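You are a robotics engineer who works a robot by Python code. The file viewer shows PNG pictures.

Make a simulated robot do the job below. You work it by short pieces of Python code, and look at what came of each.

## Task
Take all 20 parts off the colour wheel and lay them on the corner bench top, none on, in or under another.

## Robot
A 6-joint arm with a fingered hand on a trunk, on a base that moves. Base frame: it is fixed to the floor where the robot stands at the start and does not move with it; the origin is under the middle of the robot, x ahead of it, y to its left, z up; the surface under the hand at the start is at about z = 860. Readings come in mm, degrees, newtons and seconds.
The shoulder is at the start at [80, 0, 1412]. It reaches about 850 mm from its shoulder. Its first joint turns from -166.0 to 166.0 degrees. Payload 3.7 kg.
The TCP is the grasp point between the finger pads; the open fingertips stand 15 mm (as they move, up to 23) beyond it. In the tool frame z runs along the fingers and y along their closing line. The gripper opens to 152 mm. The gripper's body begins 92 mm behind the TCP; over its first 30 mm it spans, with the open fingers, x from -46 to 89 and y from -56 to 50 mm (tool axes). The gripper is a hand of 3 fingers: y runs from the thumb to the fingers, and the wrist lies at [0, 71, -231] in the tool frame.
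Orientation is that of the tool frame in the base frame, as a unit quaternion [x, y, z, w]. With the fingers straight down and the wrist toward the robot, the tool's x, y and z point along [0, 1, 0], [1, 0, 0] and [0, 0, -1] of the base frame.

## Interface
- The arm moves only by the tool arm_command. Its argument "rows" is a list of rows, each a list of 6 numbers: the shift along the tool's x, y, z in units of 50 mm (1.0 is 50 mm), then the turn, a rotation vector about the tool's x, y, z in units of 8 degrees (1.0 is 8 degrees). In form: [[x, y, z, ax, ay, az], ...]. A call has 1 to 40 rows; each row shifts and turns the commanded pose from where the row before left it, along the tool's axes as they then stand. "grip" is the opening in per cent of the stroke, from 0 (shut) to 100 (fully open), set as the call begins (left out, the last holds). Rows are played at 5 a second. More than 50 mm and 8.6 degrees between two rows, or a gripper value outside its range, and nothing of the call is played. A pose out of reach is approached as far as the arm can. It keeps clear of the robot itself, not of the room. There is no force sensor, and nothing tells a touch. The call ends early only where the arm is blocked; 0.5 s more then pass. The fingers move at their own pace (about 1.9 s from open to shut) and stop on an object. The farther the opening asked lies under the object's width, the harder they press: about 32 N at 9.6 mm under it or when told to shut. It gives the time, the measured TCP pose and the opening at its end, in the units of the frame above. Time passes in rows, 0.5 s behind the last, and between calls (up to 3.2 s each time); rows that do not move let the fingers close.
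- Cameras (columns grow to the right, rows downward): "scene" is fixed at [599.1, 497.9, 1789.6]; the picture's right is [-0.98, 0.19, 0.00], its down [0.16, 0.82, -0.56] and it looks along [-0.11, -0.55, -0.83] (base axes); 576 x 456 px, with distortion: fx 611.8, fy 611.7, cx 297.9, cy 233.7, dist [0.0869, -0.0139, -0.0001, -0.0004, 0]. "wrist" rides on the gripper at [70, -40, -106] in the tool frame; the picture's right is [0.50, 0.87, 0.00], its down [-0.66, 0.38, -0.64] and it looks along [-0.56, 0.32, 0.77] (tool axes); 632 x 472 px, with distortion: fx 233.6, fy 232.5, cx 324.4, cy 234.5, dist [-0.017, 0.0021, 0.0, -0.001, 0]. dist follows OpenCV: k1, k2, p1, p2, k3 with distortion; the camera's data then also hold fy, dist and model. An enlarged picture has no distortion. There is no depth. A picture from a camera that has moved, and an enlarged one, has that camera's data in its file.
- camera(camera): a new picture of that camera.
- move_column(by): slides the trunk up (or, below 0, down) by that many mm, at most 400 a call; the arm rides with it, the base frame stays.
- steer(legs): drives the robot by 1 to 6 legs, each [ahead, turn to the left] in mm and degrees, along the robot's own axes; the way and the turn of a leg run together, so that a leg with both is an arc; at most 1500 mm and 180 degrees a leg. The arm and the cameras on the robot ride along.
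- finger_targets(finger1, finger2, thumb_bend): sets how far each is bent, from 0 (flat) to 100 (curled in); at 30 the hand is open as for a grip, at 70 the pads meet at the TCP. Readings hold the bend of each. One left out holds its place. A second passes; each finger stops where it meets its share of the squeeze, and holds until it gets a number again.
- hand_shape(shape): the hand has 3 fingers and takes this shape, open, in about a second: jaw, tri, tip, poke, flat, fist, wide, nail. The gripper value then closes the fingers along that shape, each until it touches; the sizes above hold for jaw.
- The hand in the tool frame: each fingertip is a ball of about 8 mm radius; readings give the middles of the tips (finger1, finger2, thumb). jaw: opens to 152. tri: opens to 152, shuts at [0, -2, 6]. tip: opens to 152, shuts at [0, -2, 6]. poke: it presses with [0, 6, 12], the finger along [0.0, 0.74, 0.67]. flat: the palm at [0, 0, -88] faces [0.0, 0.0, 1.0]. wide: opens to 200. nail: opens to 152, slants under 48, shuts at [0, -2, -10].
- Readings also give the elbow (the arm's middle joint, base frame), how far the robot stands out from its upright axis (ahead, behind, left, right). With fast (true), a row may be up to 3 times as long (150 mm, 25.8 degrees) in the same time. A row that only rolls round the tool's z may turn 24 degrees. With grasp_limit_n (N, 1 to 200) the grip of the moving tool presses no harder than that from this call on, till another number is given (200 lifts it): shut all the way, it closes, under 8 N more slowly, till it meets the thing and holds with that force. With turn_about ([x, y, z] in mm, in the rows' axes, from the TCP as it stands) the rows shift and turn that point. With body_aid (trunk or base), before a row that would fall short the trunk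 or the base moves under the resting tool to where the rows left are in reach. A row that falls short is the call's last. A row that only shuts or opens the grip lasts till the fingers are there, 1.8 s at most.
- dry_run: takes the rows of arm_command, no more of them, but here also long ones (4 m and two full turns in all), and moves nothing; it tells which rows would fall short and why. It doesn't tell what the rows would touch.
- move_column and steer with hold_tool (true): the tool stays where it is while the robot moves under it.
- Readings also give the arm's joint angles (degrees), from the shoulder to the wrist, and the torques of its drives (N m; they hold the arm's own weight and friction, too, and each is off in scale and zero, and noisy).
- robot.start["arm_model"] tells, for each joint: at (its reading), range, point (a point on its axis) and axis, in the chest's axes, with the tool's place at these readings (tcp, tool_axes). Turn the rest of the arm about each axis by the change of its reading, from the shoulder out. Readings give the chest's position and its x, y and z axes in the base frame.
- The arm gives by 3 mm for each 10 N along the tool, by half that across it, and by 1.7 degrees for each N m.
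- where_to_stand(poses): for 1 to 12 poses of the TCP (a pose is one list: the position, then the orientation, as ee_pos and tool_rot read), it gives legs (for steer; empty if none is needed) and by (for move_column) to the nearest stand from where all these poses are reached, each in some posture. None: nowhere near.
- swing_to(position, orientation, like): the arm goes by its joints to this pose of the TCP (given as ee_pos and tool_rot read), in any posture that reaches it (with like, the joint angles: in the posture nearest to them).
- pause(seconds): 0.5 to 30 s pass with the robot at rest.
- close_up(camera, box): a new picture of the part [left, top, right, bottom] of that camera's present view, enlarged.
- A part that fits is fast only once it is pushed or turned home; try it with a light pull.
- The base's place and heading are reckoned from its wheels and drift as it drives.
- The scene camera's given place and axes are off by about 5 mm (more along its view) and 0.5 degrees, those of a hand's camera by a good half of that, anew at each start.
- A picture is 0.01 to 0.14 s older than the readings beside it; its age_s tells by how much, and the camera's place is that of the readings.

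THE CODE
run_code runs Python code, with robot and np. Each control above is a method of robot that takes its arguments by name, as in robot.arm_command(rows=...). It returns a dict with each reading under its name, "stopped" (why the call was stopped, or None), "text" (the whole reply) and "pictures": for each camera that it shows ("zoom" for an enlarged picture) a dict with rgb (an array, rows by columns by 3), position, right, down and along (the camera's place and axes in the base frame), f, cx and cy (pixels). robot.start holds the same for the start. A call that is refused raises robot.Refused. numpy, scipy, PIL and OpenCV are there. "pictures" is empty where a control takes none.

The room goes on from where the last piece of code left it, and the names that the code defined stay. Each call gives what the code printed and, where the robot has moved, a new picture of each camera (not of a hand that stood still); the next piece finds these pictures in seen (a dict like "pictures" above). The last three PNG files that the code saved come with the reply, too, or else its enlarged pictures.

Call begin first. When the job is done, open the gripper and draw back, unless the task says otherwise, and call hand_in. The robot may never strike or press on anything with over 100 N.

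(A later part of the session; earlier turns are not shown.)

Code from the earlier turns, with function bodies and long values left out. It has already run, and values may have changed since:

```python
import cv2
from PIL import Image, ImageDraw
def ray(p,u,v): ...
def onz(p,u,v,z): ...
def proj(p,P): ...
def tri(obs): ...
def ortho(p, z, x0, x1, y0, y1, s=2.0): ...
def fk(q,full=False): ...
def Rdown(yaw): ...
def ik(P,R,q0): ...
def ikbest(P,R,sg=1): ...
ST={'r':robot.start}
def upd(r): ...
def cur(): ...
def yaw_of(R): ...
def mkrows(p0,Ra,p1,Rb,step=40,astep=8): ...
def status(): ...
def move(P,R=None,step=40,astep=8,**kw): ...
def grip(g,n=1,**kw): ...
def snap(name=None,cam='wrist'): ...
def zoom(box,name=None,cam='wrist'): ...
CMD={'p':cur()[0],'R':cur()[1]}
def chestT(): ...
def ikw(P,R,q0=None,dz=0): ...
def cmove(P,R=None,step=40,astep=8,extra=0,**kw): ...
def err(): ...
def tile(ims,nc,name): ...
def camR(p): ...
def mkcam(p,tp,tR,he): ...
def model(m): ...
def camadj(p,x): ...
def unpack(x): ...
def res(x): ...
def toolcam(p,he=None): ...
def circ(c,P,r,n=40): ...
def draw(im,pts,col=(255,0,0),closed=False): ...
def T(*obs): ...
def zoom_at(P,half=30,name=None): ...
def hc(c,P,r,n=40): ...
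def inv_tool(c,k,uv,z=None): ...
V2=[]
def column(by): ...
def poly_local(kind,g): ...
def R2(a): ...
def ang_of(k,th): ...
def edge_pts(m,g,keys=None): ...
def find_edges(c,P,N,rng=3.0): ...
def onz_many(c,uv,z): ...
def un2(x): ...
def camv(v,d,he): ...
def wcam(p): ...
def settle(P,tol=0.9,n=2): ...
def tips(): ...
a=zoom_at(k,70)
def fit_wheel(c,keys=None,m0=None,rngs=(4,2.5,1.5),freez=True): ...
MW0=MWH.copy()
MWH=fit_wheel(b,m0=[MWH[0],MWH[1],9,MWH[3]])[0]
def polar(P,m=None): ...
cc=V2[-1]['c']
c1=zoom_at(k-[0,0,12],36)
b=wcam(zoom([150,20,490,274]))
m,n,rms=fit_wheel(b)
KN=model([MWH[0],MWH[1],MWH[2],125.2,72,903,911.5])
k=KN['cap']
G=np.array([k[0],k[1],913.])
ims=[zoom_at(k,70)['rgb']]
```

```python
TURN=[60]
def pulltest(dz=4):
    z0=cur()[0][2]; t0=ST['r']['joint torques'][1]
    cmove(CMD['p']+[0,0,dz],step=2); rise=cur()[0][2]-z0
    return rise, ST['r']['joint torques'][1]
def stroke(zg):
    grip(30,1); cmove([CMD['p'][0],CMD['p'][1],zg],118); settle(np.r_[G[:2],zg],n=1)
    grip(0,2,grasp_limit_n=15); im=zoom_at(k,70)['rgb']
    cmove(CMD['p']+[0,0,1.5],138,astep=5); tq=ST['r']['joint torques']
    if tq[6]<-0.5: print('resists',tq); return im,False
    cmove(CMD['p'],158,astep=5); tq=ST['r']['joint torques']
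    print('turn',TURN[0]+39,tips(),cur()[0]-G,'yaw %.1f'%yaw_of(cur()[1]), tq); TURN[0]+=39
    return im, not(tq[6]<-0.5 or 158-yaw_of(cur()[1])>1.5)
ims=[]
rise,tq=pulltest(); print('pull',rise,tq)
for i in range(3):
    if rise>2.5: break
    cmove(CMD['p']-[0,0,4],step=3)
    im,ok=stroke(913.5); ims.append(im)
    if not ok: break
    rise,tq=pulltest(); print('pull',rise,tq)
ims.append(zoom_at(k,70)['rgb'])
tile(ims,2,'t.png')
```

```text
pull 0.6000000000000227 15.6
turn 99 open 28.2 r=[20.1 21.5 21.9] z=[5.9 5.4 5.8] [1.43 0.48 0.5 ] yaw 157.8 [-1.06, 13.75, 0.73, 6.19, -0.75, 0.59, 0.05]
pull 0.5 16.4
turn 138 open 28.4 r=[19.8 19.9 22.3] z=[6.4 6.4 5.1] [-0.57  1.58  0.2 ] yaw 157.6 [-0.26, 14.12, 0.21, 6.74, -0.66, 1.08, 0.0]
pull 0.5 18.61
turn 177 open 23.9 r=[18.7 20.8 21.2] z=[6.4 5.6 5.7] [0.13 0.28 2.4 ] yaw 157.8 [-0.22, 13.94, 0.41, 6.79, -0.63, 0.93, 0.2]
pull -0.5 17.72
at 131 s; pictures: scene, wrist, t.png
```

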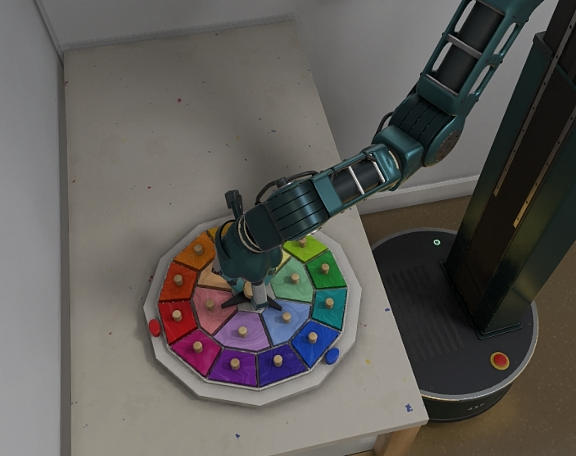

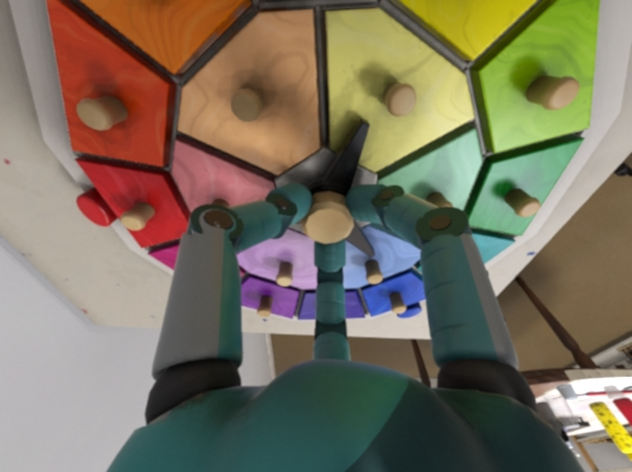

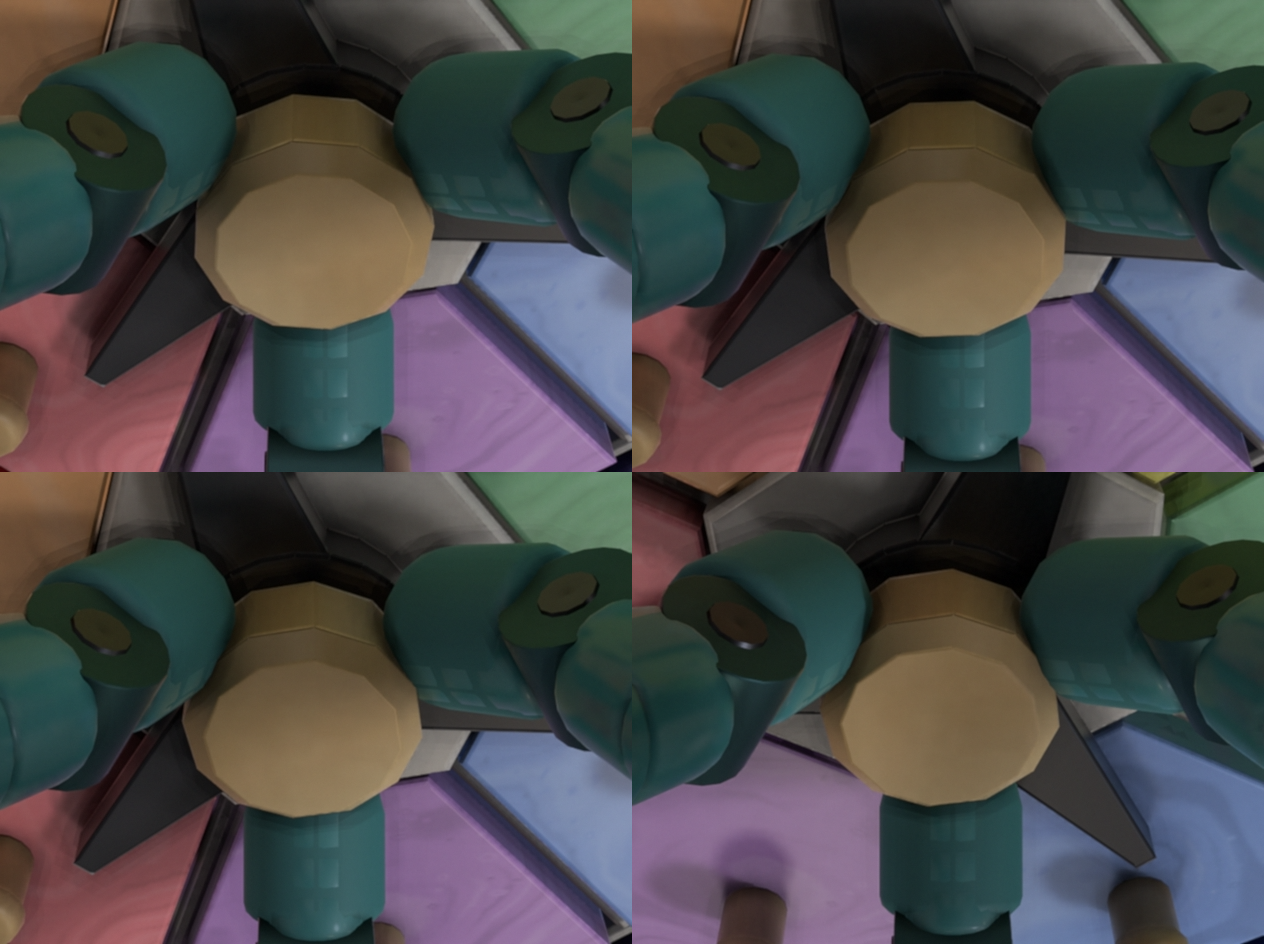

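```python
side0=c1
cmove(CMD['p']-[0,0,4.5],step=3); grip(36,1)
cmove([G[0],G[1],940],138,step=15,extra=1)
b=wcam(zoom([150,20,490,274])); m,n,rms=fit_wheel(b); print(m,n,rms)
dm=m[:2]-np.array([574.35,24.95])
MWH[:3]=m[:3]; KN=model([MWH[0],MWH[1],MWH[2],125.2,72,903,911.5]); k=KN['cap']
cmove([G[0],G[1],965],138)
cmove([640+dm[0],-185+dm[1],965],135,grip=60); cmove([640+dm[0],-185+dm[1],928],135,extra=2); print(err())
side1=zoom_at(k-[0,0,12],36)
def gam(im,g=0.55): return np.clip(255*(im/255.)**g,0,255).astype(np.uint8)
tile([gam(side0['rgb'])[::-1,::-1],gam(side1['rgb'])[::-1,::-1]],2,'t.png')
```

```text
[576.15  27.15  10.15 888.65] 204 0.48851558447116905
(array([ 1. , -1.7, -0.2]), array([0.06, 0.15, 0.28]))
at 137 s; pictures: scene, wrist, t.png
```

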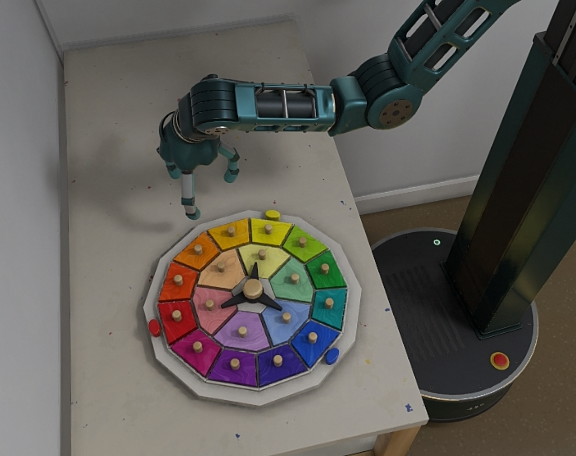

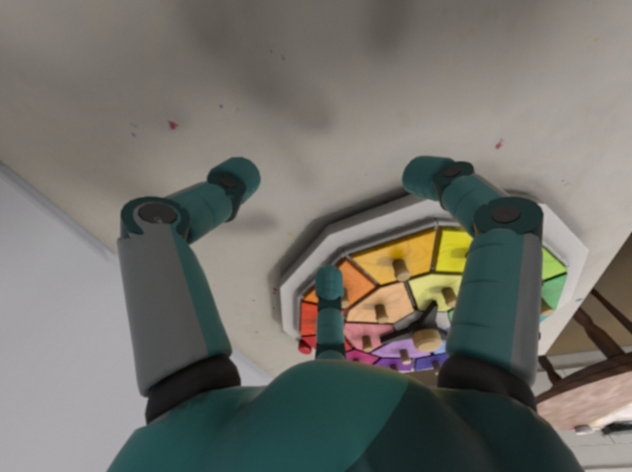

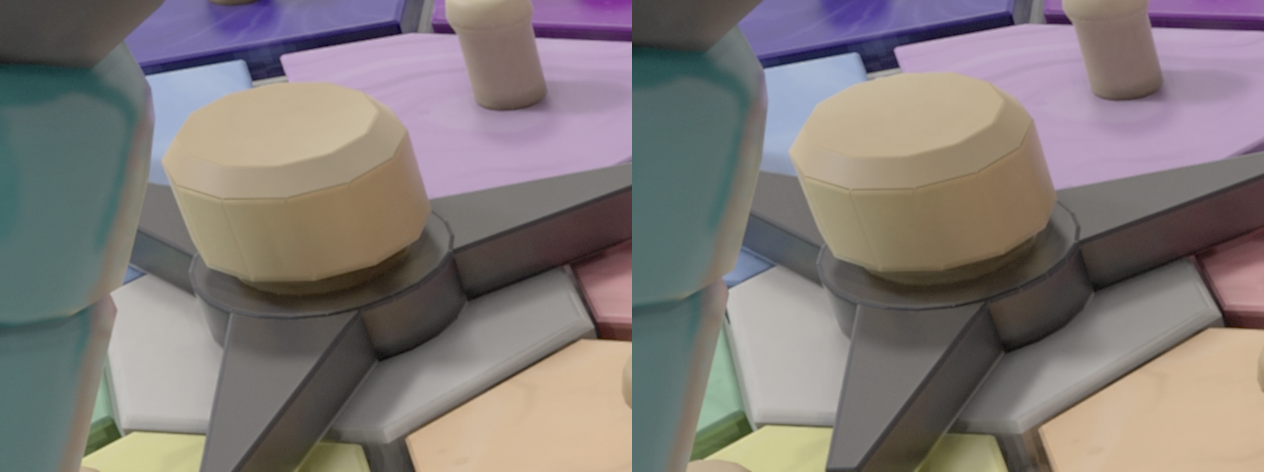

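```python
A=gam(side0['rgb'])[::-1,::-1].copy(); B=gam(side1['rgb'])[::-1,::-1].copy()
def shift(A,B,box,s=25):
    x0,y0,x1,y1=box; a=cv2.cvtColor(A,cv2.COLOR_RGB2LAB).astype(np.float32); b=cv2.cvtColor(B,cv2.COLOR_RGB2LAB).astype(np.float32)
    up=4; t=cv2.resize(a[y0:y1,x0:x1],None,fx=up,fy=up,interpolation=cv2.INTER_CUBIC); S=cv2.resize(b[y0-s:y1+s,x0-s:x1+s],None,fx=up,fy=up,interpolation=cv2.INTER_CUBIC)
    r=cv2.matchTemplate(S,t,cv2.TM_CCOEFF_NORMED); j,i=np.unravel_index(r.argmax(),r.shape); return i/up-s,j/up-s,round(float(r.max()),3)
for n,box in dict(captop=(160,70,425,210),capbot=(195,235,420,288),rimR=(430,200,480,310),rimF=(220,300,400,365),rimL=(180,255,235,350),hexR=(540,250,600,350),hexF=(330,405,420,445),knob=(460,50,560,120)).items(): print(n,shift(A,B,box))
for c in (side0,side1):
    print([np.round(proj(c,P)[0],1) for P in ([k[0],k[1],911.5],[k[0],k[1],896],[k[0],k[1],897])])
```

```text
captop (np.float64(-11.25), np.float64(-8.5), 0.929)
capbot (np.float64(-5.25), np.float64(-10.0), 0.991)
rimR (np.float64(-5.75), np.float64(-9.0), 0.994)
rimF (np.float64(-5.25), np.float64(-8.75), 0.986)
rimL (np.float64(-4.5), np.float64(-9.25), 0.997)
hexR (np.float64(-5.0), np.float64(-10.5), 0.982)
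hexF (np.float64(0.0), np.float64(-9.25), 0.977)
knob (np.float64(-15.75), np.float64(-10.0), 0.998)
[array([331.3, 337.5]), array([293.3, 225.1]), array([295.7, 232.1])]
[array([343.7, 328.1]), array([306. , 217.8]), array([308.3, 224.7])]
at 137 s; pictures: none, as the robot has not moved
```

```python
cmove([CMD['p'][0],CMD['p'][1],965],135); cmove([k[0],k[1]+1,965],139,grip=36); cmove([k[0],k[1]+1,935],139,extra=1)
b=wcam(zoom([150,20,490,274])); m,n,rms=fit_wheel(b); print(m,n,rms)
MWH[:3]=(MWH[:3]+m[:3])/2; KN=model([MWH[0],MWH[1],MWH[2],125.2,72,903,911.5]); k=KN['cap']
G=np.array([k[0],k[1],912.])
cmove(G+[0,1,2],step=10); print(settle(G),tips(),ST['r']['joint torques'])
grip(0,3,grasp_limit_n=25); print(tips(),cur()[0]-G,ST['r']['joint torques'])
z0=cur()[0][2]; ims=[zoom([215,130,445,302])['rgb']]; sc0=zoom([130,195,380,420],cam='scene')['rgb']
for i in range(7):
    cmove(CMD['p']+[0,0,1.5]); print(i,tips(),cur()[0]-G, ST['r']['joint torques'])
    if cur()[0][2]-z0>3: break
ims.append(zoom([215,130,445,302])['rgb']); sc1=zoom([130,195,380,420],cam='scene')['rgb']
print('wheel shift in scene px',shift(sc0,sc1,(90,260,480,420),10), 'in wrist',shift(ims[0],ims[1],(200,30,440,110),25))
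tile(ims+[sc0,sc1],2,'t.png')
```

```text
[576.13  27.09  10.17 887.  ] 196 0.48334341126681474
[-0.5 -0.6 -0.7] open 54.3 r=[36.3 35.1 36. ] z=[6.6 6.7 6.1] [-0.67, 12.31, 0.36, 4.74, -0.52, 0.08, 0.17]
open 29.4 r=[20.  19.3 21.9] z=[6.  5.  4.5] [-0.34 -0.42  0.  ] [-0.68, 12.9, 0.26, 4.64, -0.63, -0.14, -0.09]
0 open 29.4 r=[20.  19.3 21.9] z=[6.  5.  4.5] [-0.44 -0.52  0.2 ] [-0.4, 12.56, 0.55, 5.7, -0.69, -0.43, -0.23]
1 open 29.4 r=[20.  19.3 21.9] z=[6.  5.  4.5] [-0.44 -0.52  0.3 ] [-1.12, 13.49, 1.0, 5.84, -0.86, -0.51, -0.33]
2 open 29.4 r=[20.  19.3 21.9] z=[6.  5.  4.5] [-0.44 -0.52  0.4 ] [-0.17, 14.38, 0.68, 6.37, -0.99, -0.51, -0.31]
3 open 29.3 r=[21.1 19.3 21.9] z=[4.6 5.  4.5] [ 0.56 -0.12 -0.6 ] [-0.39, 15.63, 0.29, 7.68, -1.18, -0.05, -0.29]
4 open 29.3 r=[21.1 19.3 21.9] z=[4.6 5.  4.5] [-0.34  0.28  0.9 ] [-0.7, 18.69, 0.95, 8.54, -1.63, 0.65, 0.08]
5 open 29.3 r=[21.1 18.3 21.9] z=[4.6 5.6 4.5] [0.36 0.58 2.  ] [-0.96, 20.05, 0.53, 8.2, -1.47, 0.51, 0.08]
6 open 29.1 r=[21.1 19.6 21.9] z=[4.6 5.  4.5] [ 1.66 -0.92  2.7 ] [-0.51, 18.57, 0.62, 8.41, -1.49, 0.51, 0.04]
wheel shift in scene px (np.float64(-0.75), np.float64(-1.5), 0.98) in wrist (np.float64(0.5), np.float64(-2.0), 0.995)
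at 148 s; pictures: scene, wrist, t.png
```

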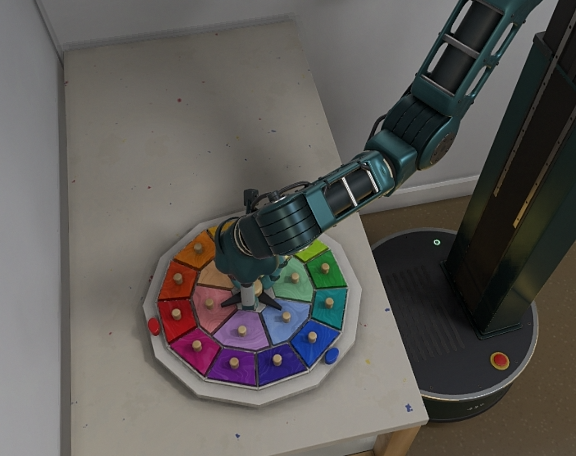

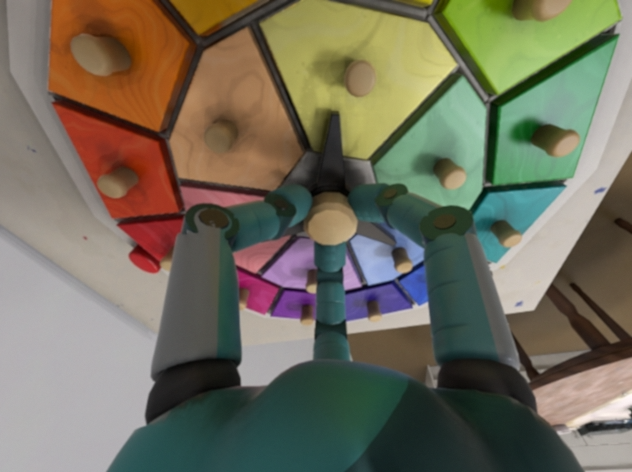

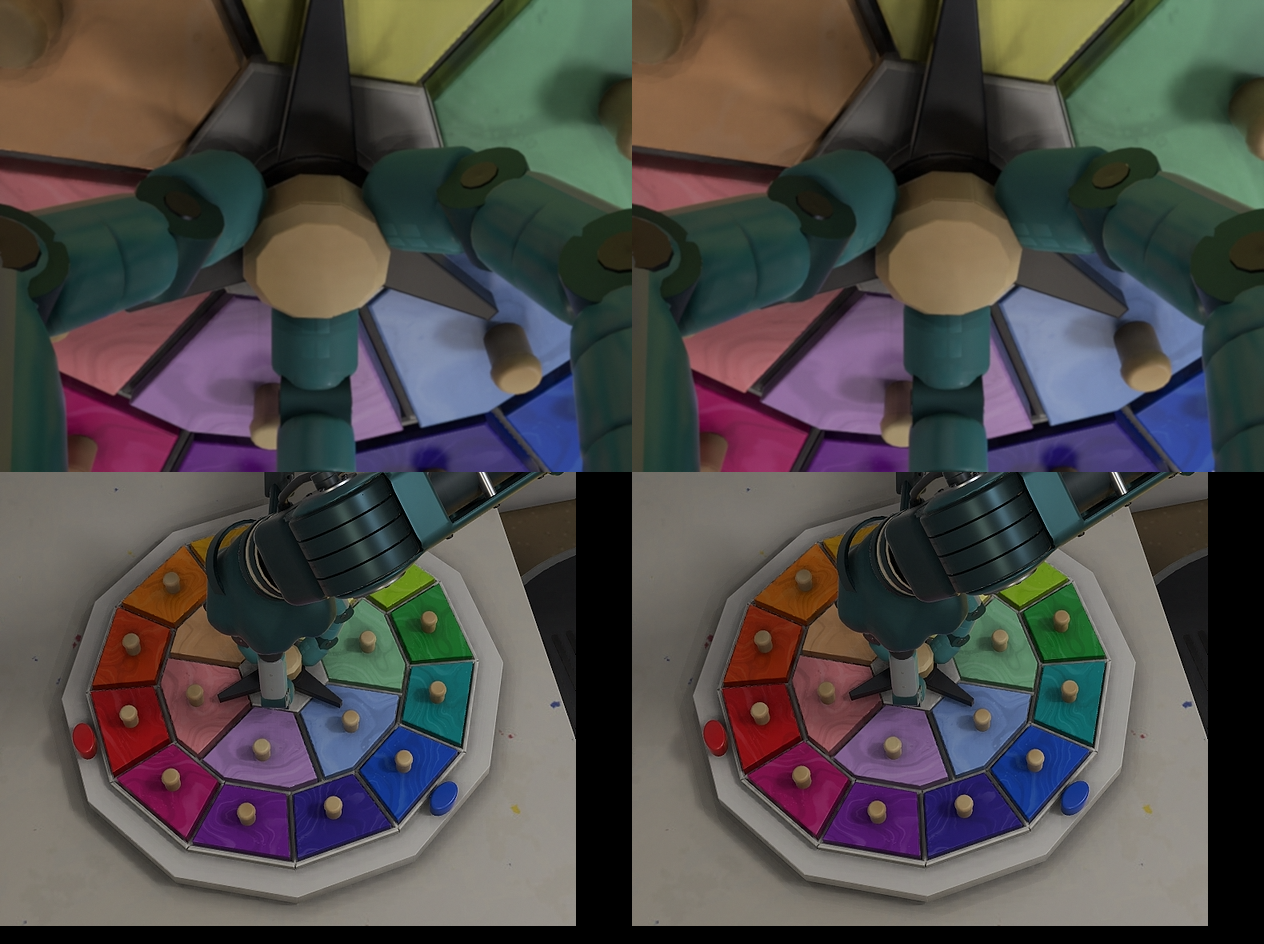

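```python
cmove(CMD['p']-[0,0,10],step=1.5); print(cur()[0]-G,ST['r']['joint torques'])
grip(33,1); cmove([G[0],G[1]+1,935],139,step=15,extra=1)
b=wcam(zoom([150,20,490,274])); m,n,rms=fit_wheel(b); print(m,n,rms)
MWH[:3]=m[:3]; KN=model([MWH[0],MWH[1],MWH[2],125.2,72,903,911.5]); k=KN['cap']
print('pointer',polar(onz(b,*[333,161],894.5)))
G=np.array([k[0],k[1],913.5])
def stroke(zg,y0=119,y1=159):
    grip(30,1); cmove([G[0],G[1]+0.7,zg],y0); settle(np.r_[G[:2],zg],n=1,tol=1.2)
    grip(0,2,grasp_limit_n=15); im=zoom([250,160,410,280])['rgb']
    cmove(CMD['p']+[0,0,1],(y0+y1)/2,astep=5); tq=ST['r']['joint torques']
    if tq[6]<-0.55: print('resists',tq); return im,False
    cmove(CMD['p'],y1,astep=5); tq=ST['r']['joint torques']; TURN[0]+=y1-y0-3
    print('turn',TURN[0],tips(),cur()[0]-G,'yaw %.1f'%yaw_of(cur()[1]), tq)
    return im, not(tq[6]<-0.55 or y1-yaw_of(cur()[1])>1.5)
TURN[0]=172; ims=[]
for i in range(5):
    im,ok=stroke(913.5); ims.append(im)
    if not ok: break
ims.append(zoom([250,160,410,280])['rgb'])
tile(ims,2,'t.png')
```

```text
[ 0.86 -1.42  0.2 ] [0.17, 13.25, 0.78, 5.22, -0.71, 0.1, -0.1]
[577.43  27.47   9.64 886.4 ] 193 0.47064877354848944
pointer (55.5, 250.1)
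turn 209 open 24.7 r=[22.  19.9 20.7] z=[6.4 5.8 5.4] [-1.13 -0.47 -1.1 ] yaw 158.8 [-0.17, 14.78, -0.03, 5.84, -0.6, 0.91, -0.13]
turn 246 open 27.4 r=[22.9 19.9 21.1] z=[5.7 6.1 5.3] [-0.23  0.23 -0.7 ] yaw 159.1 [-0.15, 13.51, 1.19, 5.4, -1.26, 0.56, -0.22]
turn 283 open 25.7 r=[21.8 20.  22.5] z=[5.8 6.2 5.5] [-0.33 -0.57  0.8 ] yaw 158.9 [-0.34, 12.44, 0.42, 5.63, -0.74, 0.92, 0.05]
turn 320 open 28.2 r=[22.1 19.2 21.5] z=[6.4 4.8 5.2] [-0.43  0.03 -1.2 ] yaw 158.7 [-1.29, 14.95, 0.49, 6.92, -0.4, 1.02, 0.22]
turn 357 open 25.7 r=[22.5 18.3 19.9] z=[5.7 5.3 5.9] [ 1.47  1.13 -0.7 ] yaw 159.0 [-0.31, 14.81, 0.39, 6.66, -0.84, 0.99, 0.09]
at 190 s; pictures: scene, wrist, t.png
```

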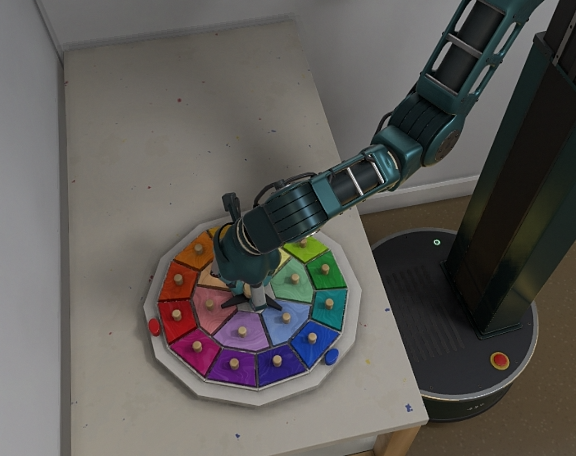

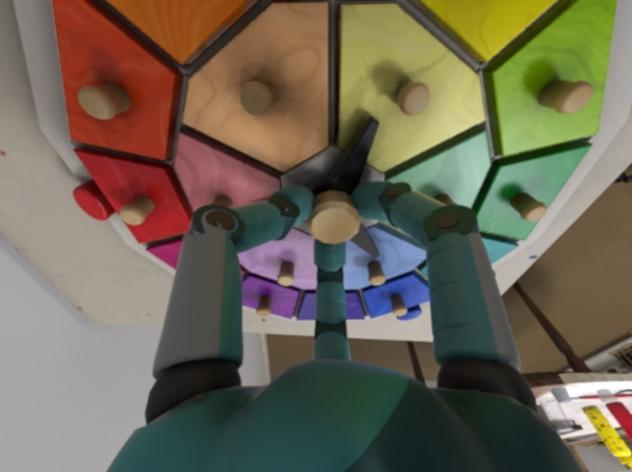

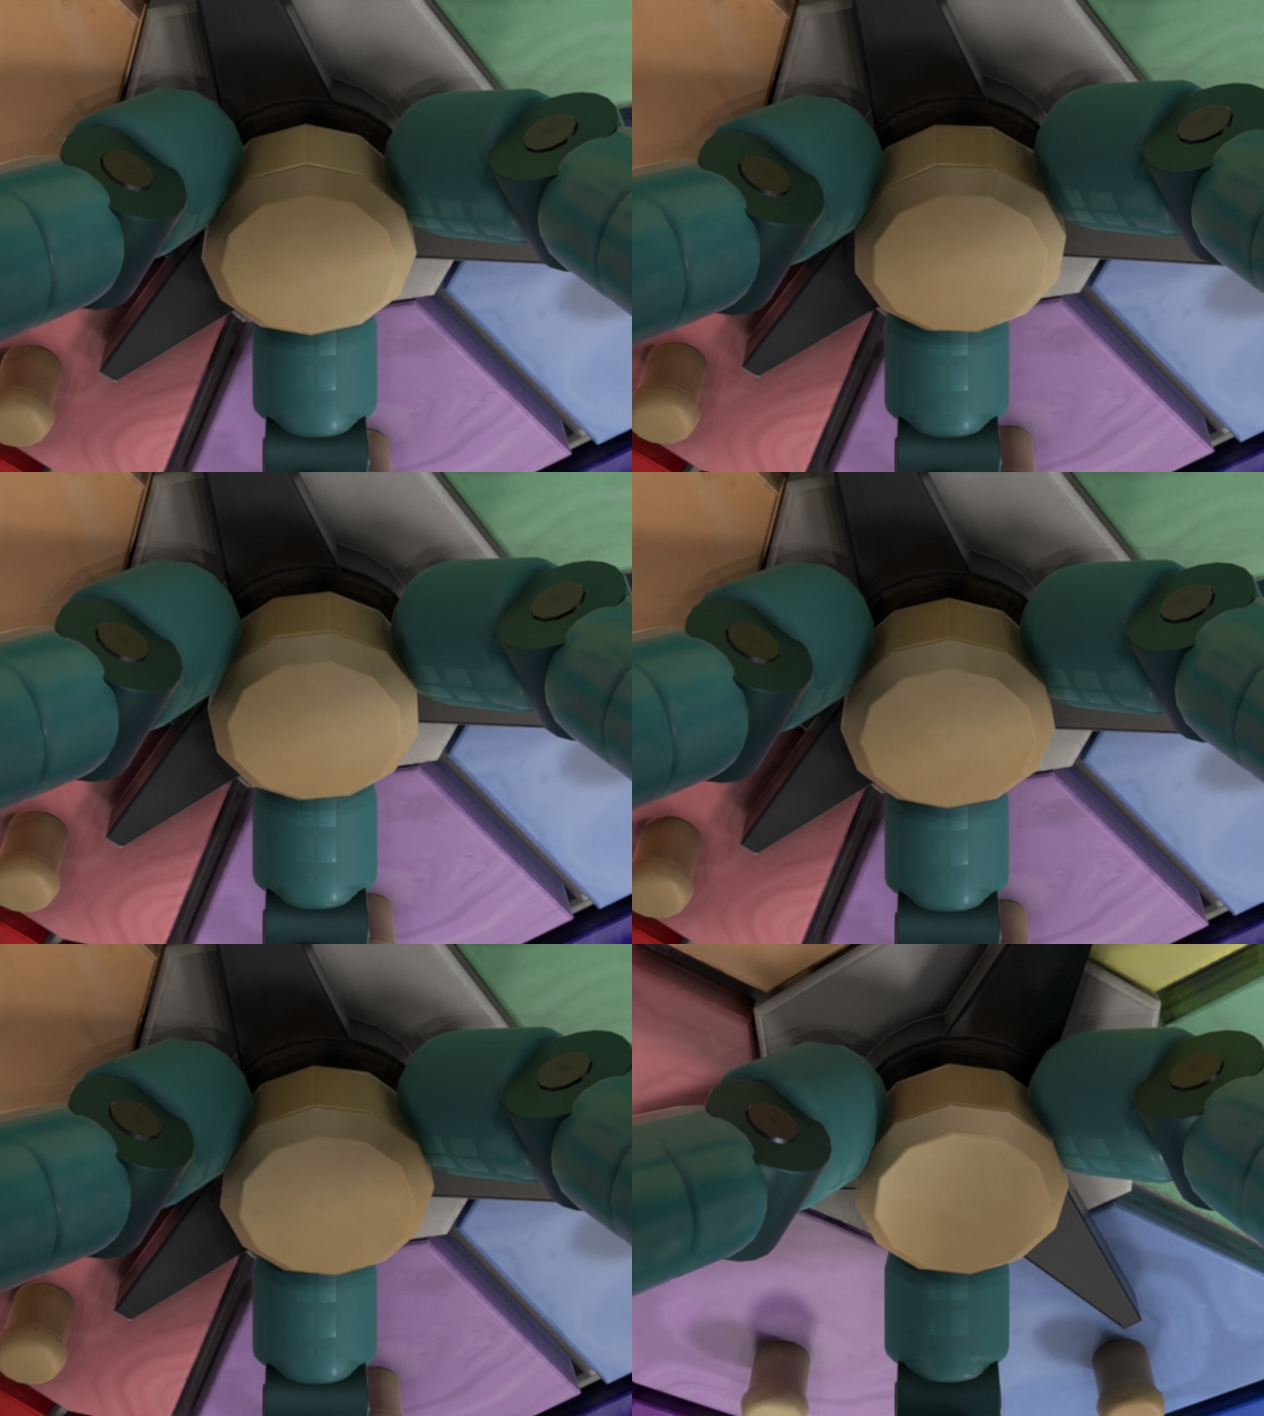

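```python
for i in range(5):
    im,ok=stroke(913.5)
    if not ok: break
rise,tq=pulltest(4); print('pull',rise,tq)
def sideview():
    global k,KN
    grip(36,1); cmove([G[0],G[1]+1,940],138,step=15,extra=1)
    b=wcam(zoom([150,20,490,274])); m,n,rms=fit_wheel(b); print(m,n,rms)
    dm=m[:2]-np.array([574.35,24.95])
    MWH[:3]=m[:3]; KN=model([MWH[0],MWH[1],MWH[2],125.2,72,903,911.5]); k=KN['cap']
    cmove([G[0],G[1],965],138)
    cmove([640+dm[0],-185+dm[1],965],135,grip=60); cmove([640+dm[0],-185+dm[1],928],135,extra=2); print(err())
    return zoom_at(k-[0,0,12],36)
if tq>15:
    cmove(CMD['p']-[0,0,4],step=3)
    side2=sideview()
    B=gam(side2['rgb'])[::-1,::-1].copy()
    for n,box in dict(captop=(200,70,400,130),capbot=(195,235,420,288),rimR=(430,200,480,310),rimF=(220,300,400,365),rimL=(180,255,235,350)).items(): print(n,shift(A,B,box))
    tile([A,B],2,'t.png')
```

```text
turn 394 open 27.2 r=[20.5 19.5 21.1] z=[5.5 6.  6.5] [-1.53 -0.37 -0.6 ] yaw 159.1 [-0.69, 14.16, 0.61, 5.76, -0.76, 0.84, 0.09]
turn 431 open 27.0 r=[20.5 19.4 21.1] z=[6.3 6.5 4.9] [-1.13  0.33 -1.7 ] yaw 159.0 [1.53, 14.0, 0.57, 6.41, -1.68, 1.22, -0.13]
turn 468 open 26.8 r=[22.1 19.7 20.7] z=[5.6 4.7 6. ] [-0.53  0.23 -1.8 ] yaw 158.7 [0.53, 14.05, 0.58, 5.54, -1.15, 1.34, 0.15]
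turn 505 open 26.1 r=[21.9 19.6 21.1] z=[6.2 6.  5.6] [-0.83  1.13 -1.3 ] yaw 158.8 [-0.77, 15.66, 0.88, 7.04, -0.95, 1.39, -0.04]
turn 542 open 25.7 r=[23.8 18.6 21.1] z=[5.9 6.5 5.7] [-0.33  1.73 -0.5 ] yaw 158.7 [-0.79, 15.92, 1.08, 7.46, -1.14, 1.26, 0.15]
pull 0.20000000000004547 17.96
[578.98  27.17  10.33 887.5 ] 209 0.47520547625089793
(array([-0. , -2.2,  0.5]), array([0.  , 0.  , 0.03]))
captop (np.float64(-25.0), np.float64(-5.5), 0.803)
capbot (np.float64(-21.0), np.float64(-10.5), 0.938)
rimR (np.float64(-18.75), np.float64(-2.25), 0.992)
rimF (np.float64(-17.0), np.float64(-1.5), 0.957)
rimL (np.float64(-17.0), np.float64(-3.75), 0.954)
at 239 s; pictures: scene, wrist, t.png
```

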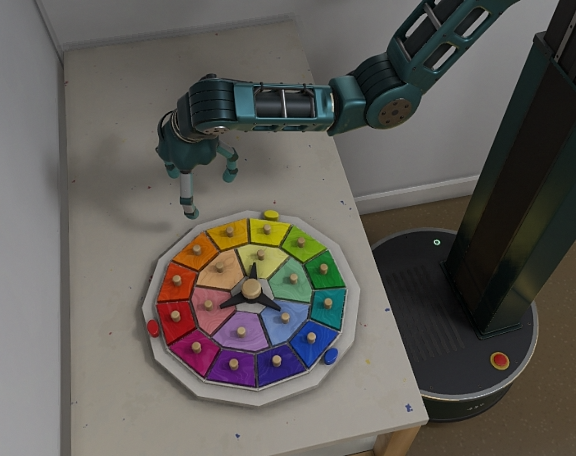

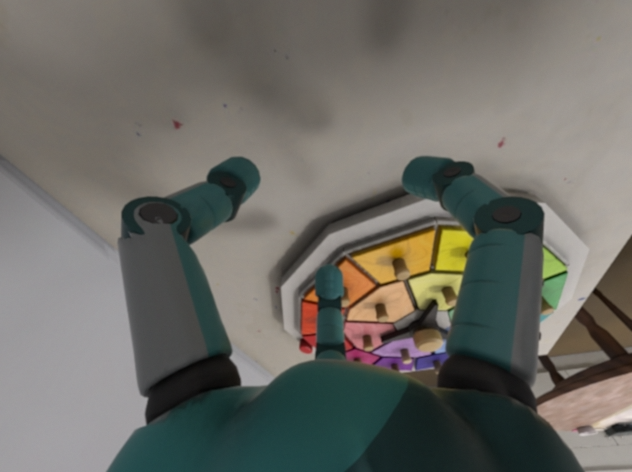

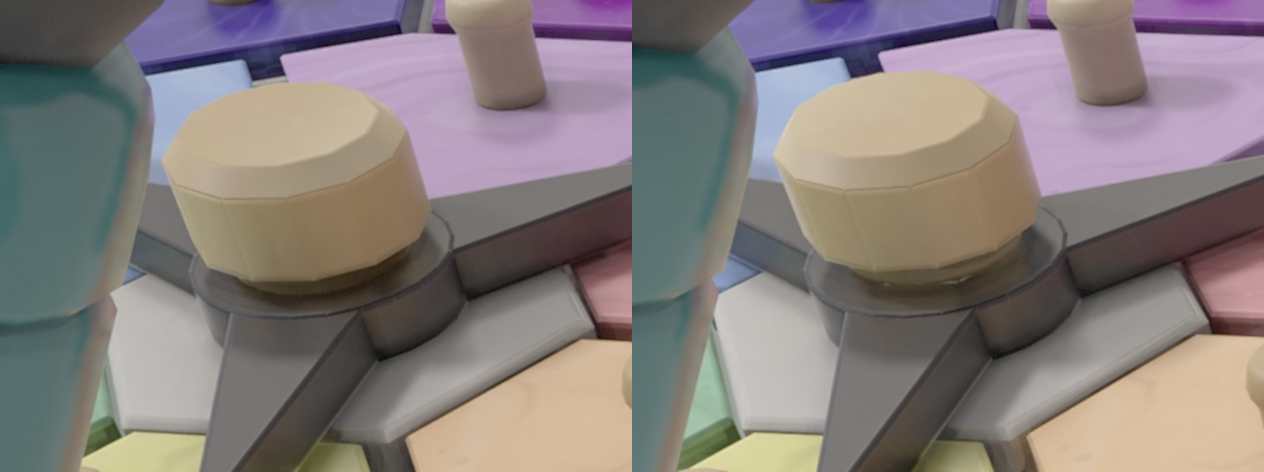

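```python
def recentre():
    global k,KN,G
    cmove([k[0],k[1]+1,938],139,step=15,extra=1)
    b=wcam(zoom([150,20,490,274])); m,n,rms=fit_wheel(b); print('wheel',m,n,round(rms,2))
    MWH[:3]=m[:3]; KN=model([MWH[0],MWH[1],MWH[2],125.2,72,903,911.5]); k=KN['cap']; G=np.array([k[0],k[1],913.5])
def stroke(zg,y0=117,y1=163):
    grip(30,1); cmove([G[0],G[1]+0.7,zg],y0); settle(np.r_[G[:2],zg],n=1,tol=1.5)
    grip(0,2,grasp_limit_n=15)
    cmove(CMD['p'],(y0+y1)/2,astep=6); tq=ST['r']['joint torques']
    if tq[6]<-0.55: print('resists',tq); return False
    cmove(CMD['p'],y1,astep=6); tq=ST['r']['joint torques']; TURN[0]+=y1-y0-3
    ok=not(tq[6]<-0.55 or y1-yaw_of(cur()[1])>1.5)
    s='turn %d %s %s yaw %.1f j2 %.1f j7 %.2f'%(TURN[0],tips(),cur()[0]-G,yaw_of(cur()[1]),tq[1],tq[6])
    rise,t2=pulltest(3.5); print(s,'pull %.1f %.1f'%(rise,t2))
    if rise>2.0: print('free?'); return False
    cmove(CMD['p']-[0,0,3.5]); return ok
cmove([CMD['p'][0],CMD['p'][1],965],135); cmove([k[0],k[1]+1,965],139,grip=36); recentre()
for i in range(8):
    if not stroke(912.3+TURN[0]/360): break
z=zoom([250,160,410,280])
```

```text
wheel [577.89  29.02  10.35 886.19] 196 0.48
turn 585 open 26.7 r=[23.6 19.3 20.8] z=[6.1 6.4 6.3] [ 1.91 -1.32 -1.3 ] yaw 162.3 j2 11.5 j7 -0.15 pull 0.4 14.3
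turn 628 open 24.3 r=[21.2 17.9 22.7] z=[5.9 5.6 6.2] [-1.49 -0.62  0.8 ] yaw 162.9 j2 13.8 j7 0.14 pull 0.4 16.1
turn 671 open 27.5 r=[22.3 19.5 20.4] z=[6.4 6.6 5.1] [-0.59 -1.22  0.  ] yaw 162.2 j2 9.7 j7 -0.47 pull 0.2 12.8
turn 714 open 26.5 r=[19.7 18.9 22.6] z=[6.  4.8 5.2] [-0.99 -0.82  1.5 ] yaw 162.6 j2 13.5 j7 0.30 pull -0.3 16.2
turn 757 open 27.2 r=[19.8 16.8 23.3] z=[6.2 5.8 5.8] [-1.99  0.38 -0.7 ] yaw 162.9 j2 13.8 j7 0.20 pull 0.2 15.1
turn 800 open 26.5 r=[19.7 18.  22.8] z=[6.4 5.9 6.2] [-2.39 -0.72 -0.1 ] yaw 162.9 j2 15.1 j7 0.21 pull 0.3 17.6
turn 843 open 27.1 r=[22.6 18.9 21.9] z=[5.9 6.2 4.7] [-0.19 -0.52  0.4 ] yaw 162.3 j2 12.4 j7 -0.18 pull 0.3 16.1
turn 886 open 26.7 r=[21.9 18.5 22. ] z=[6.  6.2 5. ] [0.51 0.38 0.  ] yaw 162.3 j2 12.6 j7 -0.25 pull 0.3 14.8
at 316 s; pictures: scene, wrist, 311_zoom.png, 374_zoom.png
```

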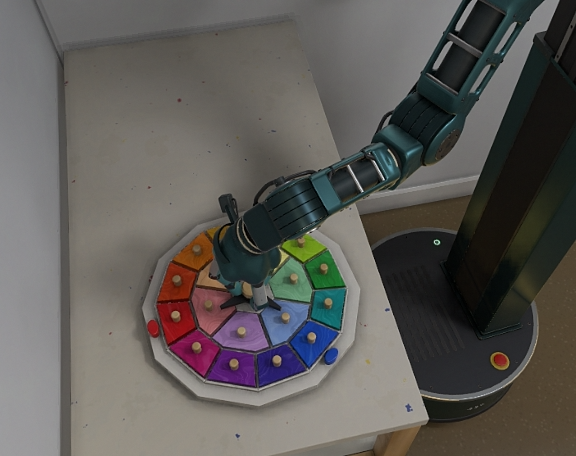

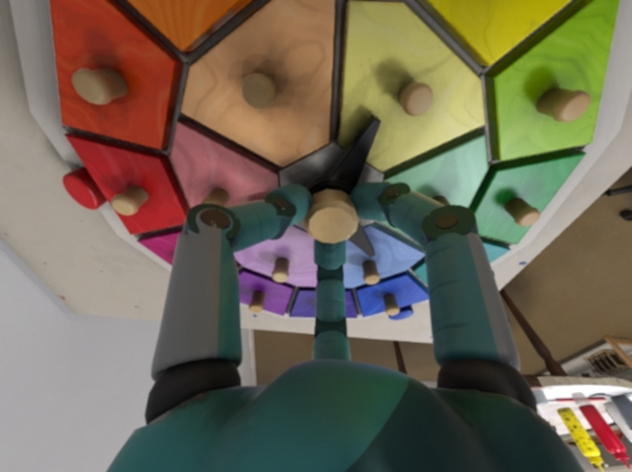

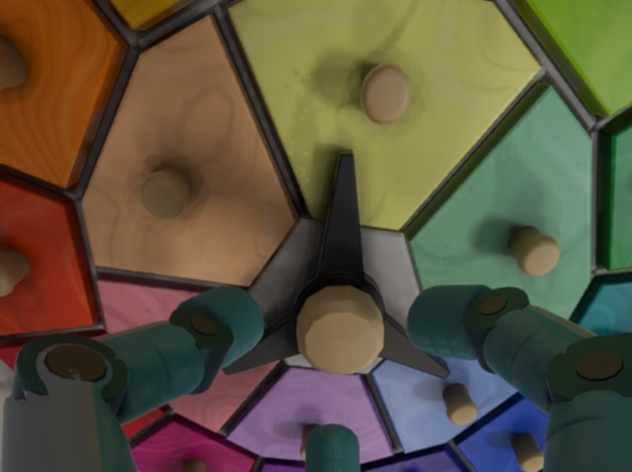

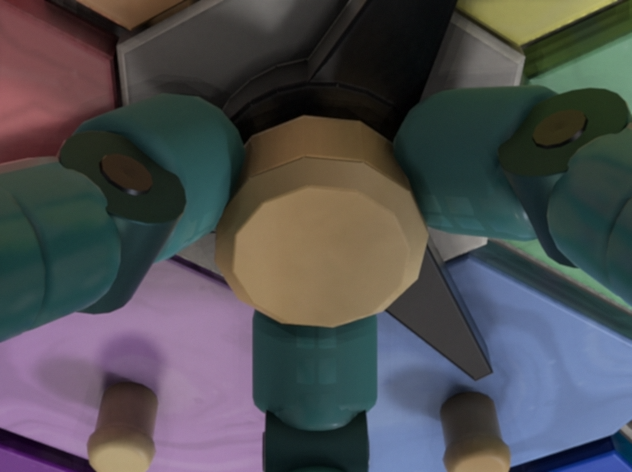

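```python
for i in range(10):
    if not stroke(912.5+TURN[0]/360,116,161): break
z=zoom([250,160,410,280])
```

```text
turn 928 open 27.3 r=[20.  19.9 23.9] z=[5.7 4.8 5.9] [-0.79 -2.02  0.4 ] yaw 160.8 j2 13.9 j7 0.15 pull 0.4 15.6
turn 970 open 26.0 r=[20.1 17.9 22.6] z=[6.3 4.9 6.5] [-0.49  0.08  1.4 ] yaw 160.8 j2 14.1 j7 0.32 pull 0.4 15.5
turn 1012 open 27.8 r=[18.2 18.3 24.9] z=[6.2 5.3 5.9] [-2.29 -0.42  1.2 ] yaw 160.5 j2 14.5 j7 0.18 pull -0.1 17.1
turn 1054 open 27.9 r=[19.  18.5 23. ] z=[6.5 5.2 6.6] [-0.79 -1.12  1.7 ] yaw 160.9 j2 15.7 j7 0.29 pull 0.5 17.0
turn 1096 open 28.7 r=[18.5 15.4 24.8] z=[5.  5.7 4.9] [-1.89  1.28  1.4 ] yaw 160.3 j2 13.1 j7 0.10 pull 0.5 14.8
turn 1138 open 25.6 r=[19.6 17.9 23.1] z=[5.9 5.9 5.9] [-1.19 -0.22  0.6 ] yaw 160.5 j2 14.6 j7 0.45 pull 2.9 16.1
free?
at 371 s; pictures: scene, wrist, 422_zoom.png
```

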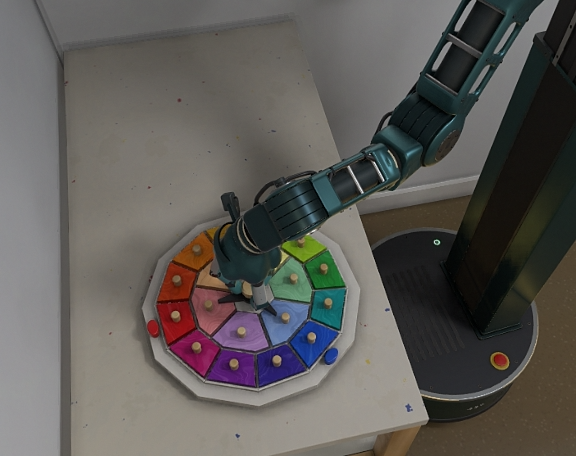

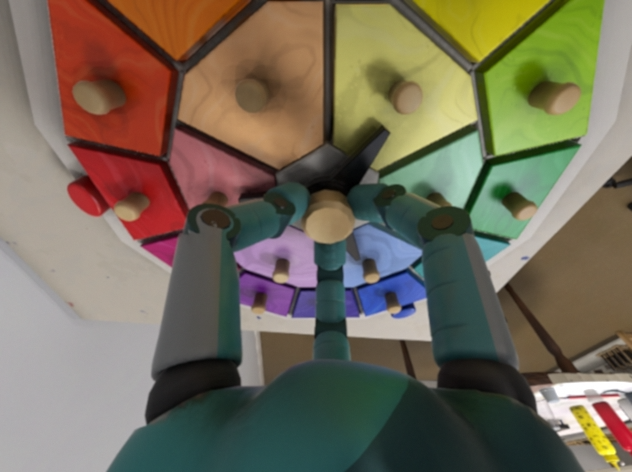

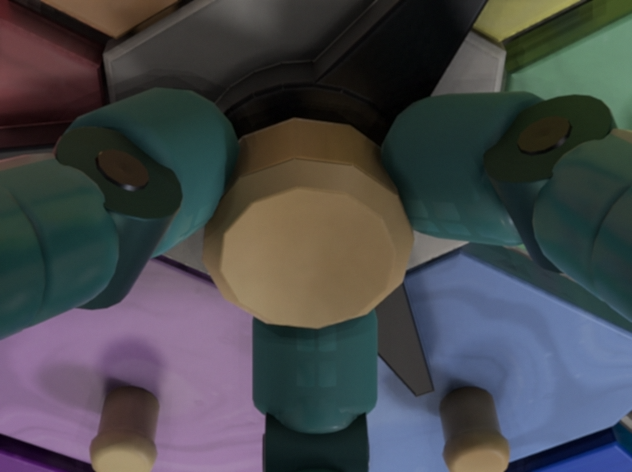

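```python
a=zoom([215,130,445,302])['rgb']; sc0=zoom([130,195,380,420],cam='scene')['rgb']
for i in range(2):
    cmove(CMD['p']+[0,0,1.5]); print(i,tips(),cur()[0]-G, ST['r']['joint torques'])
b=zoom([215,130,445,302])['rgb']; sc1=zoom([130,195,380,420],cam='scene')['rgb']
print('wheel shift in scene px',shift(sc0,sc1,(90,260,480,420),10), 'in wrist',shift(a,b,(200,30,440,110),25))
tile([a,b],2,'t.png')
```

```text
0 open 25.5 r=[19.6 17.9 23.1] z=[5.9 5.9 5.9] [-1.19 -0.82  3.5 ] [-0.09, 16.45, 0.3, 7.44, -1.02, 1.47, 0.19]
1 open 25.5 r=[19.6 17.9 23.1] z=[5.9 5.9 5.9] [-0.99 -0.92  3.8 ] [-0.25, 17.41, 0.53, 7.47, -1.16, 1.55, 0.21]
wheel shift in scene px (np.float64(-0.25), np.float64(0.0), 0.998) in wrist (np.float64(0.0), np.float64(0.0), 0.998)
at 373 s; pictures: scene, wrist, t.png
```

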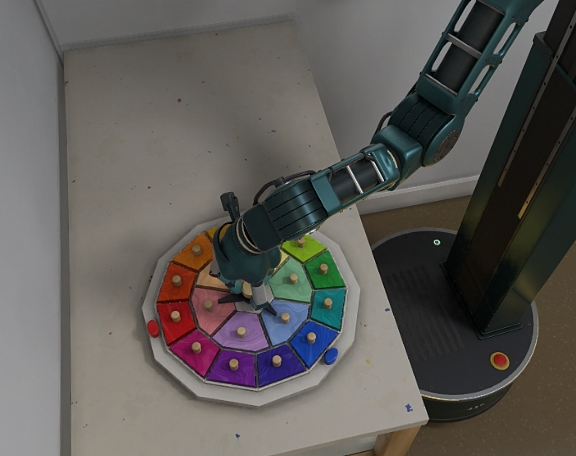

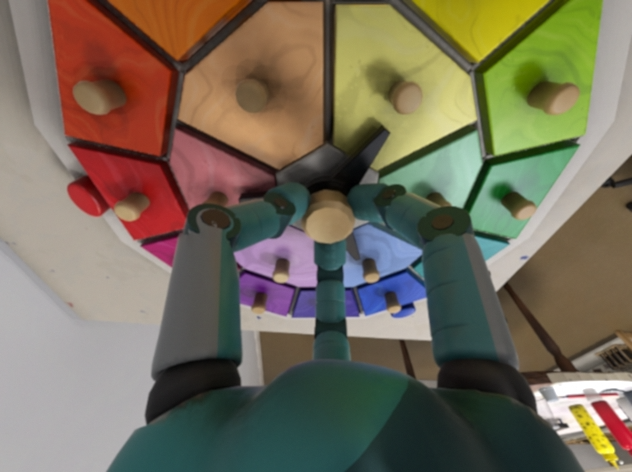

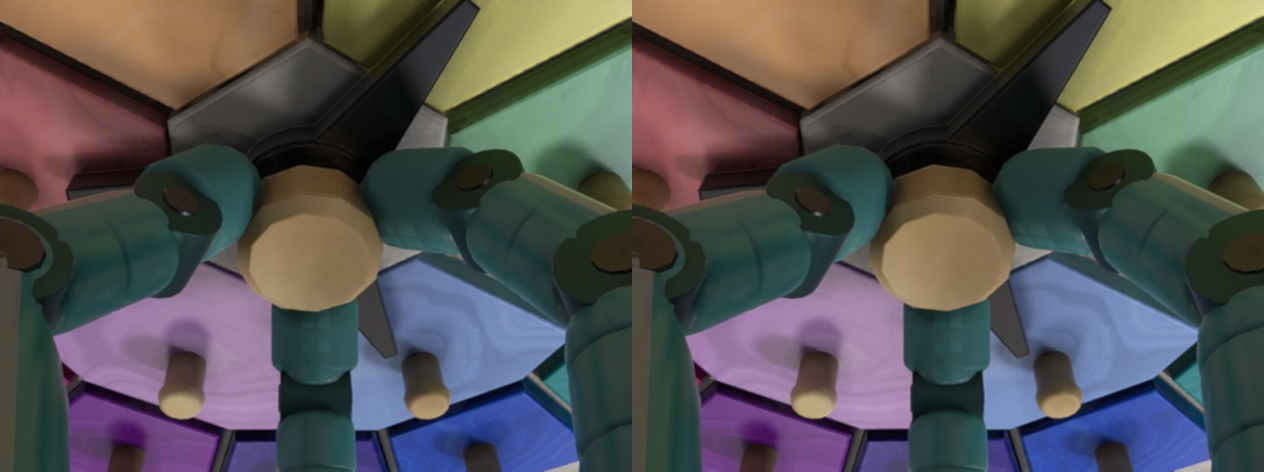

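```python
cmove(CMD['p']-[0,0,6.5],step=3)
side3=sideview()
B=gam(side3['rgb'])[::-1,::-1].copy()
for n,box in dict(capbot=(195,235,420,288),rimF=(220,300,400,330),rimL=(180,255,235,350)).items(): print(n,shift(A,B,box,40))
tile([A,B],2,'t.png')
```

```text
[578.23  27.7   10.5  886.9 ] 209 0.48602427441582535
(array([-0.7, -2.9,  1.1]), array([ 0.21,  0.09, -0.33]))
capbot (np.float64(-14.0), np.float64(-18.25), 0.852)
rimF (np.float64(-22.25), np.float64(-11.25), 0.67)
rimL (np.float64(-19.5), np.float64(-23.5), 0.859)
at 379 s; pictures: scene, wrist, t.png
```

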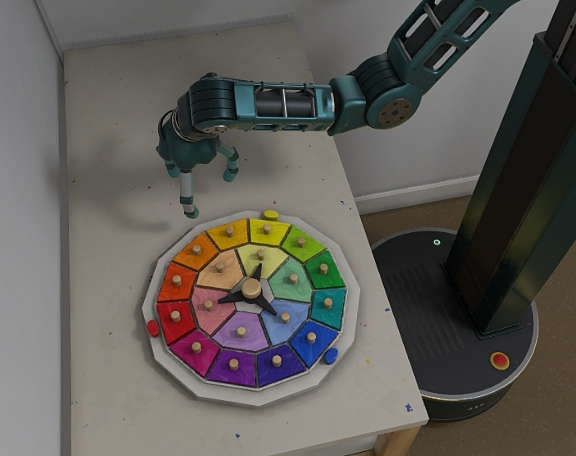

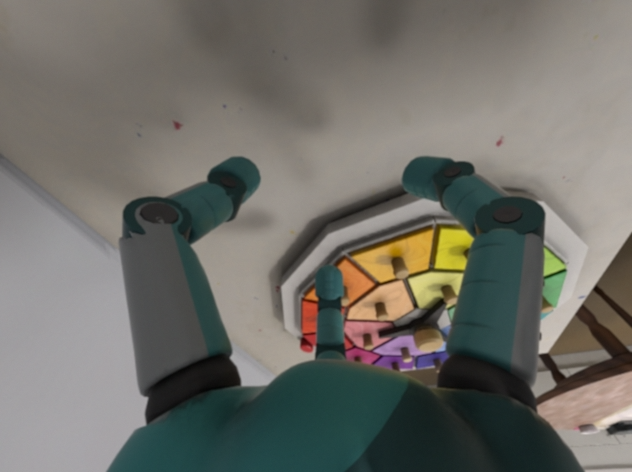

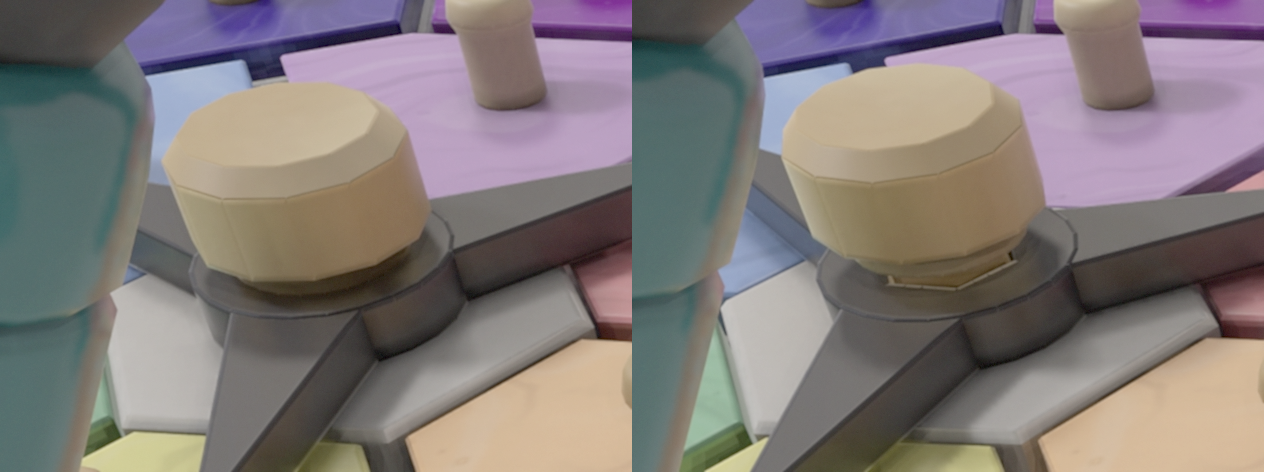

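```python
def stroke(zg,y0=104,y1=160):
    grip(30,1); cmove([G[0],G[1]+0.7,zg],y0); settle(np.r_[G[:2],zg],n=1,tol=1.5)
    grip(0,2,grasp_limit_n=15)
    for y in np.linspace(y0,y1,4)[1:]:
        cmove(CMD['p'],y,astep=7); tq=ST['r']['joint torques']
        if tq[6]<-0.55 or y-yaw_of(cur()[1])>1.5: print('resists',y,tq); return False
    TURN[0]+=y1-y0-3
    s='turn %d %s %s yaw %.1f j2 %.1f j7 %.2f'%(TURN[0],tips(),cur()[0]-G,yaw_of(cur()[1]),tq[1],tq[6])
    a=zoom([215,130,445,302])['rgb']
    rise,t2=pulltest(4); b=zoom([215,130,445,302])['rgb']; sh=shift(a,b,(200,30,440,110),25)
    print(s,'pull %.1f %.1f'%(rise,t2),'shift',float(sh[0]),float(sh[1]))
    if abs(sh[1])>3: print('free?'); return False
    cmove(CMD['p']-[0,0,4]); return True
cmove([CMD['p'][0],CMD['p'][1],965],135); cmove([k[0],k[1]+1,965],139,grip=36); recentre()
for i in range(10):
    if not stroke(912.5+TURN[0]/360): break
z=zoom([215,130,445,302])
```

```text
wheel [579.15  26.12  10.5  886.78] 199 0.48
turn 1191 open 26.4 r=[21.4 20.5 21.1] z=[5.9 5.8 5.1] [-0.35  1.28  1.1 ] yaw 159.5 j2 12.7 j7 0.16 pull 0.5 15.5 shift 0.0 -1.0
turn 1244 open 24.8 r=[21.6 19.4 20.5] z=[5.4 5.3 5.4] [1.45 0.88 3.2 ] yaw 159.5 j2 10.6 j7 -0.11 pull -0.5 13.1 shift -1.25 -1.0
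turn 1297 open 26.9 r=[21.9 20.3 20.1] z=[6.4 6.4 5. ] [0.25 0.48 2.  ] yaw 159.5 j2 12.2 j7 0.12 pull 2.0 15.8 shift -1.0 -1.0
turn 1350 open 28.1 r=[22.2 19.5 21.2] z=[6.4 4.9 5.7] [0.05 1.68 2.6 ] yaw 159.4 j2 12.2 j7 0.07 pull 0.5 14.8 shift -1.25 -1.0
turn 1403 open 26.7 r=[21.3 22.1 19.3] z=[5.7 4.6 6. ] [ 1.85 -0.52  2.3 ] yaw 159.5 j2 11.2 j7 0.07 pull 3.0 12.5 shift -2.5 -5.25
free?
at 431 s; pictures: scene, wrist, 495_zoom.png, 497_zoom.png, 498_zoom.png
```

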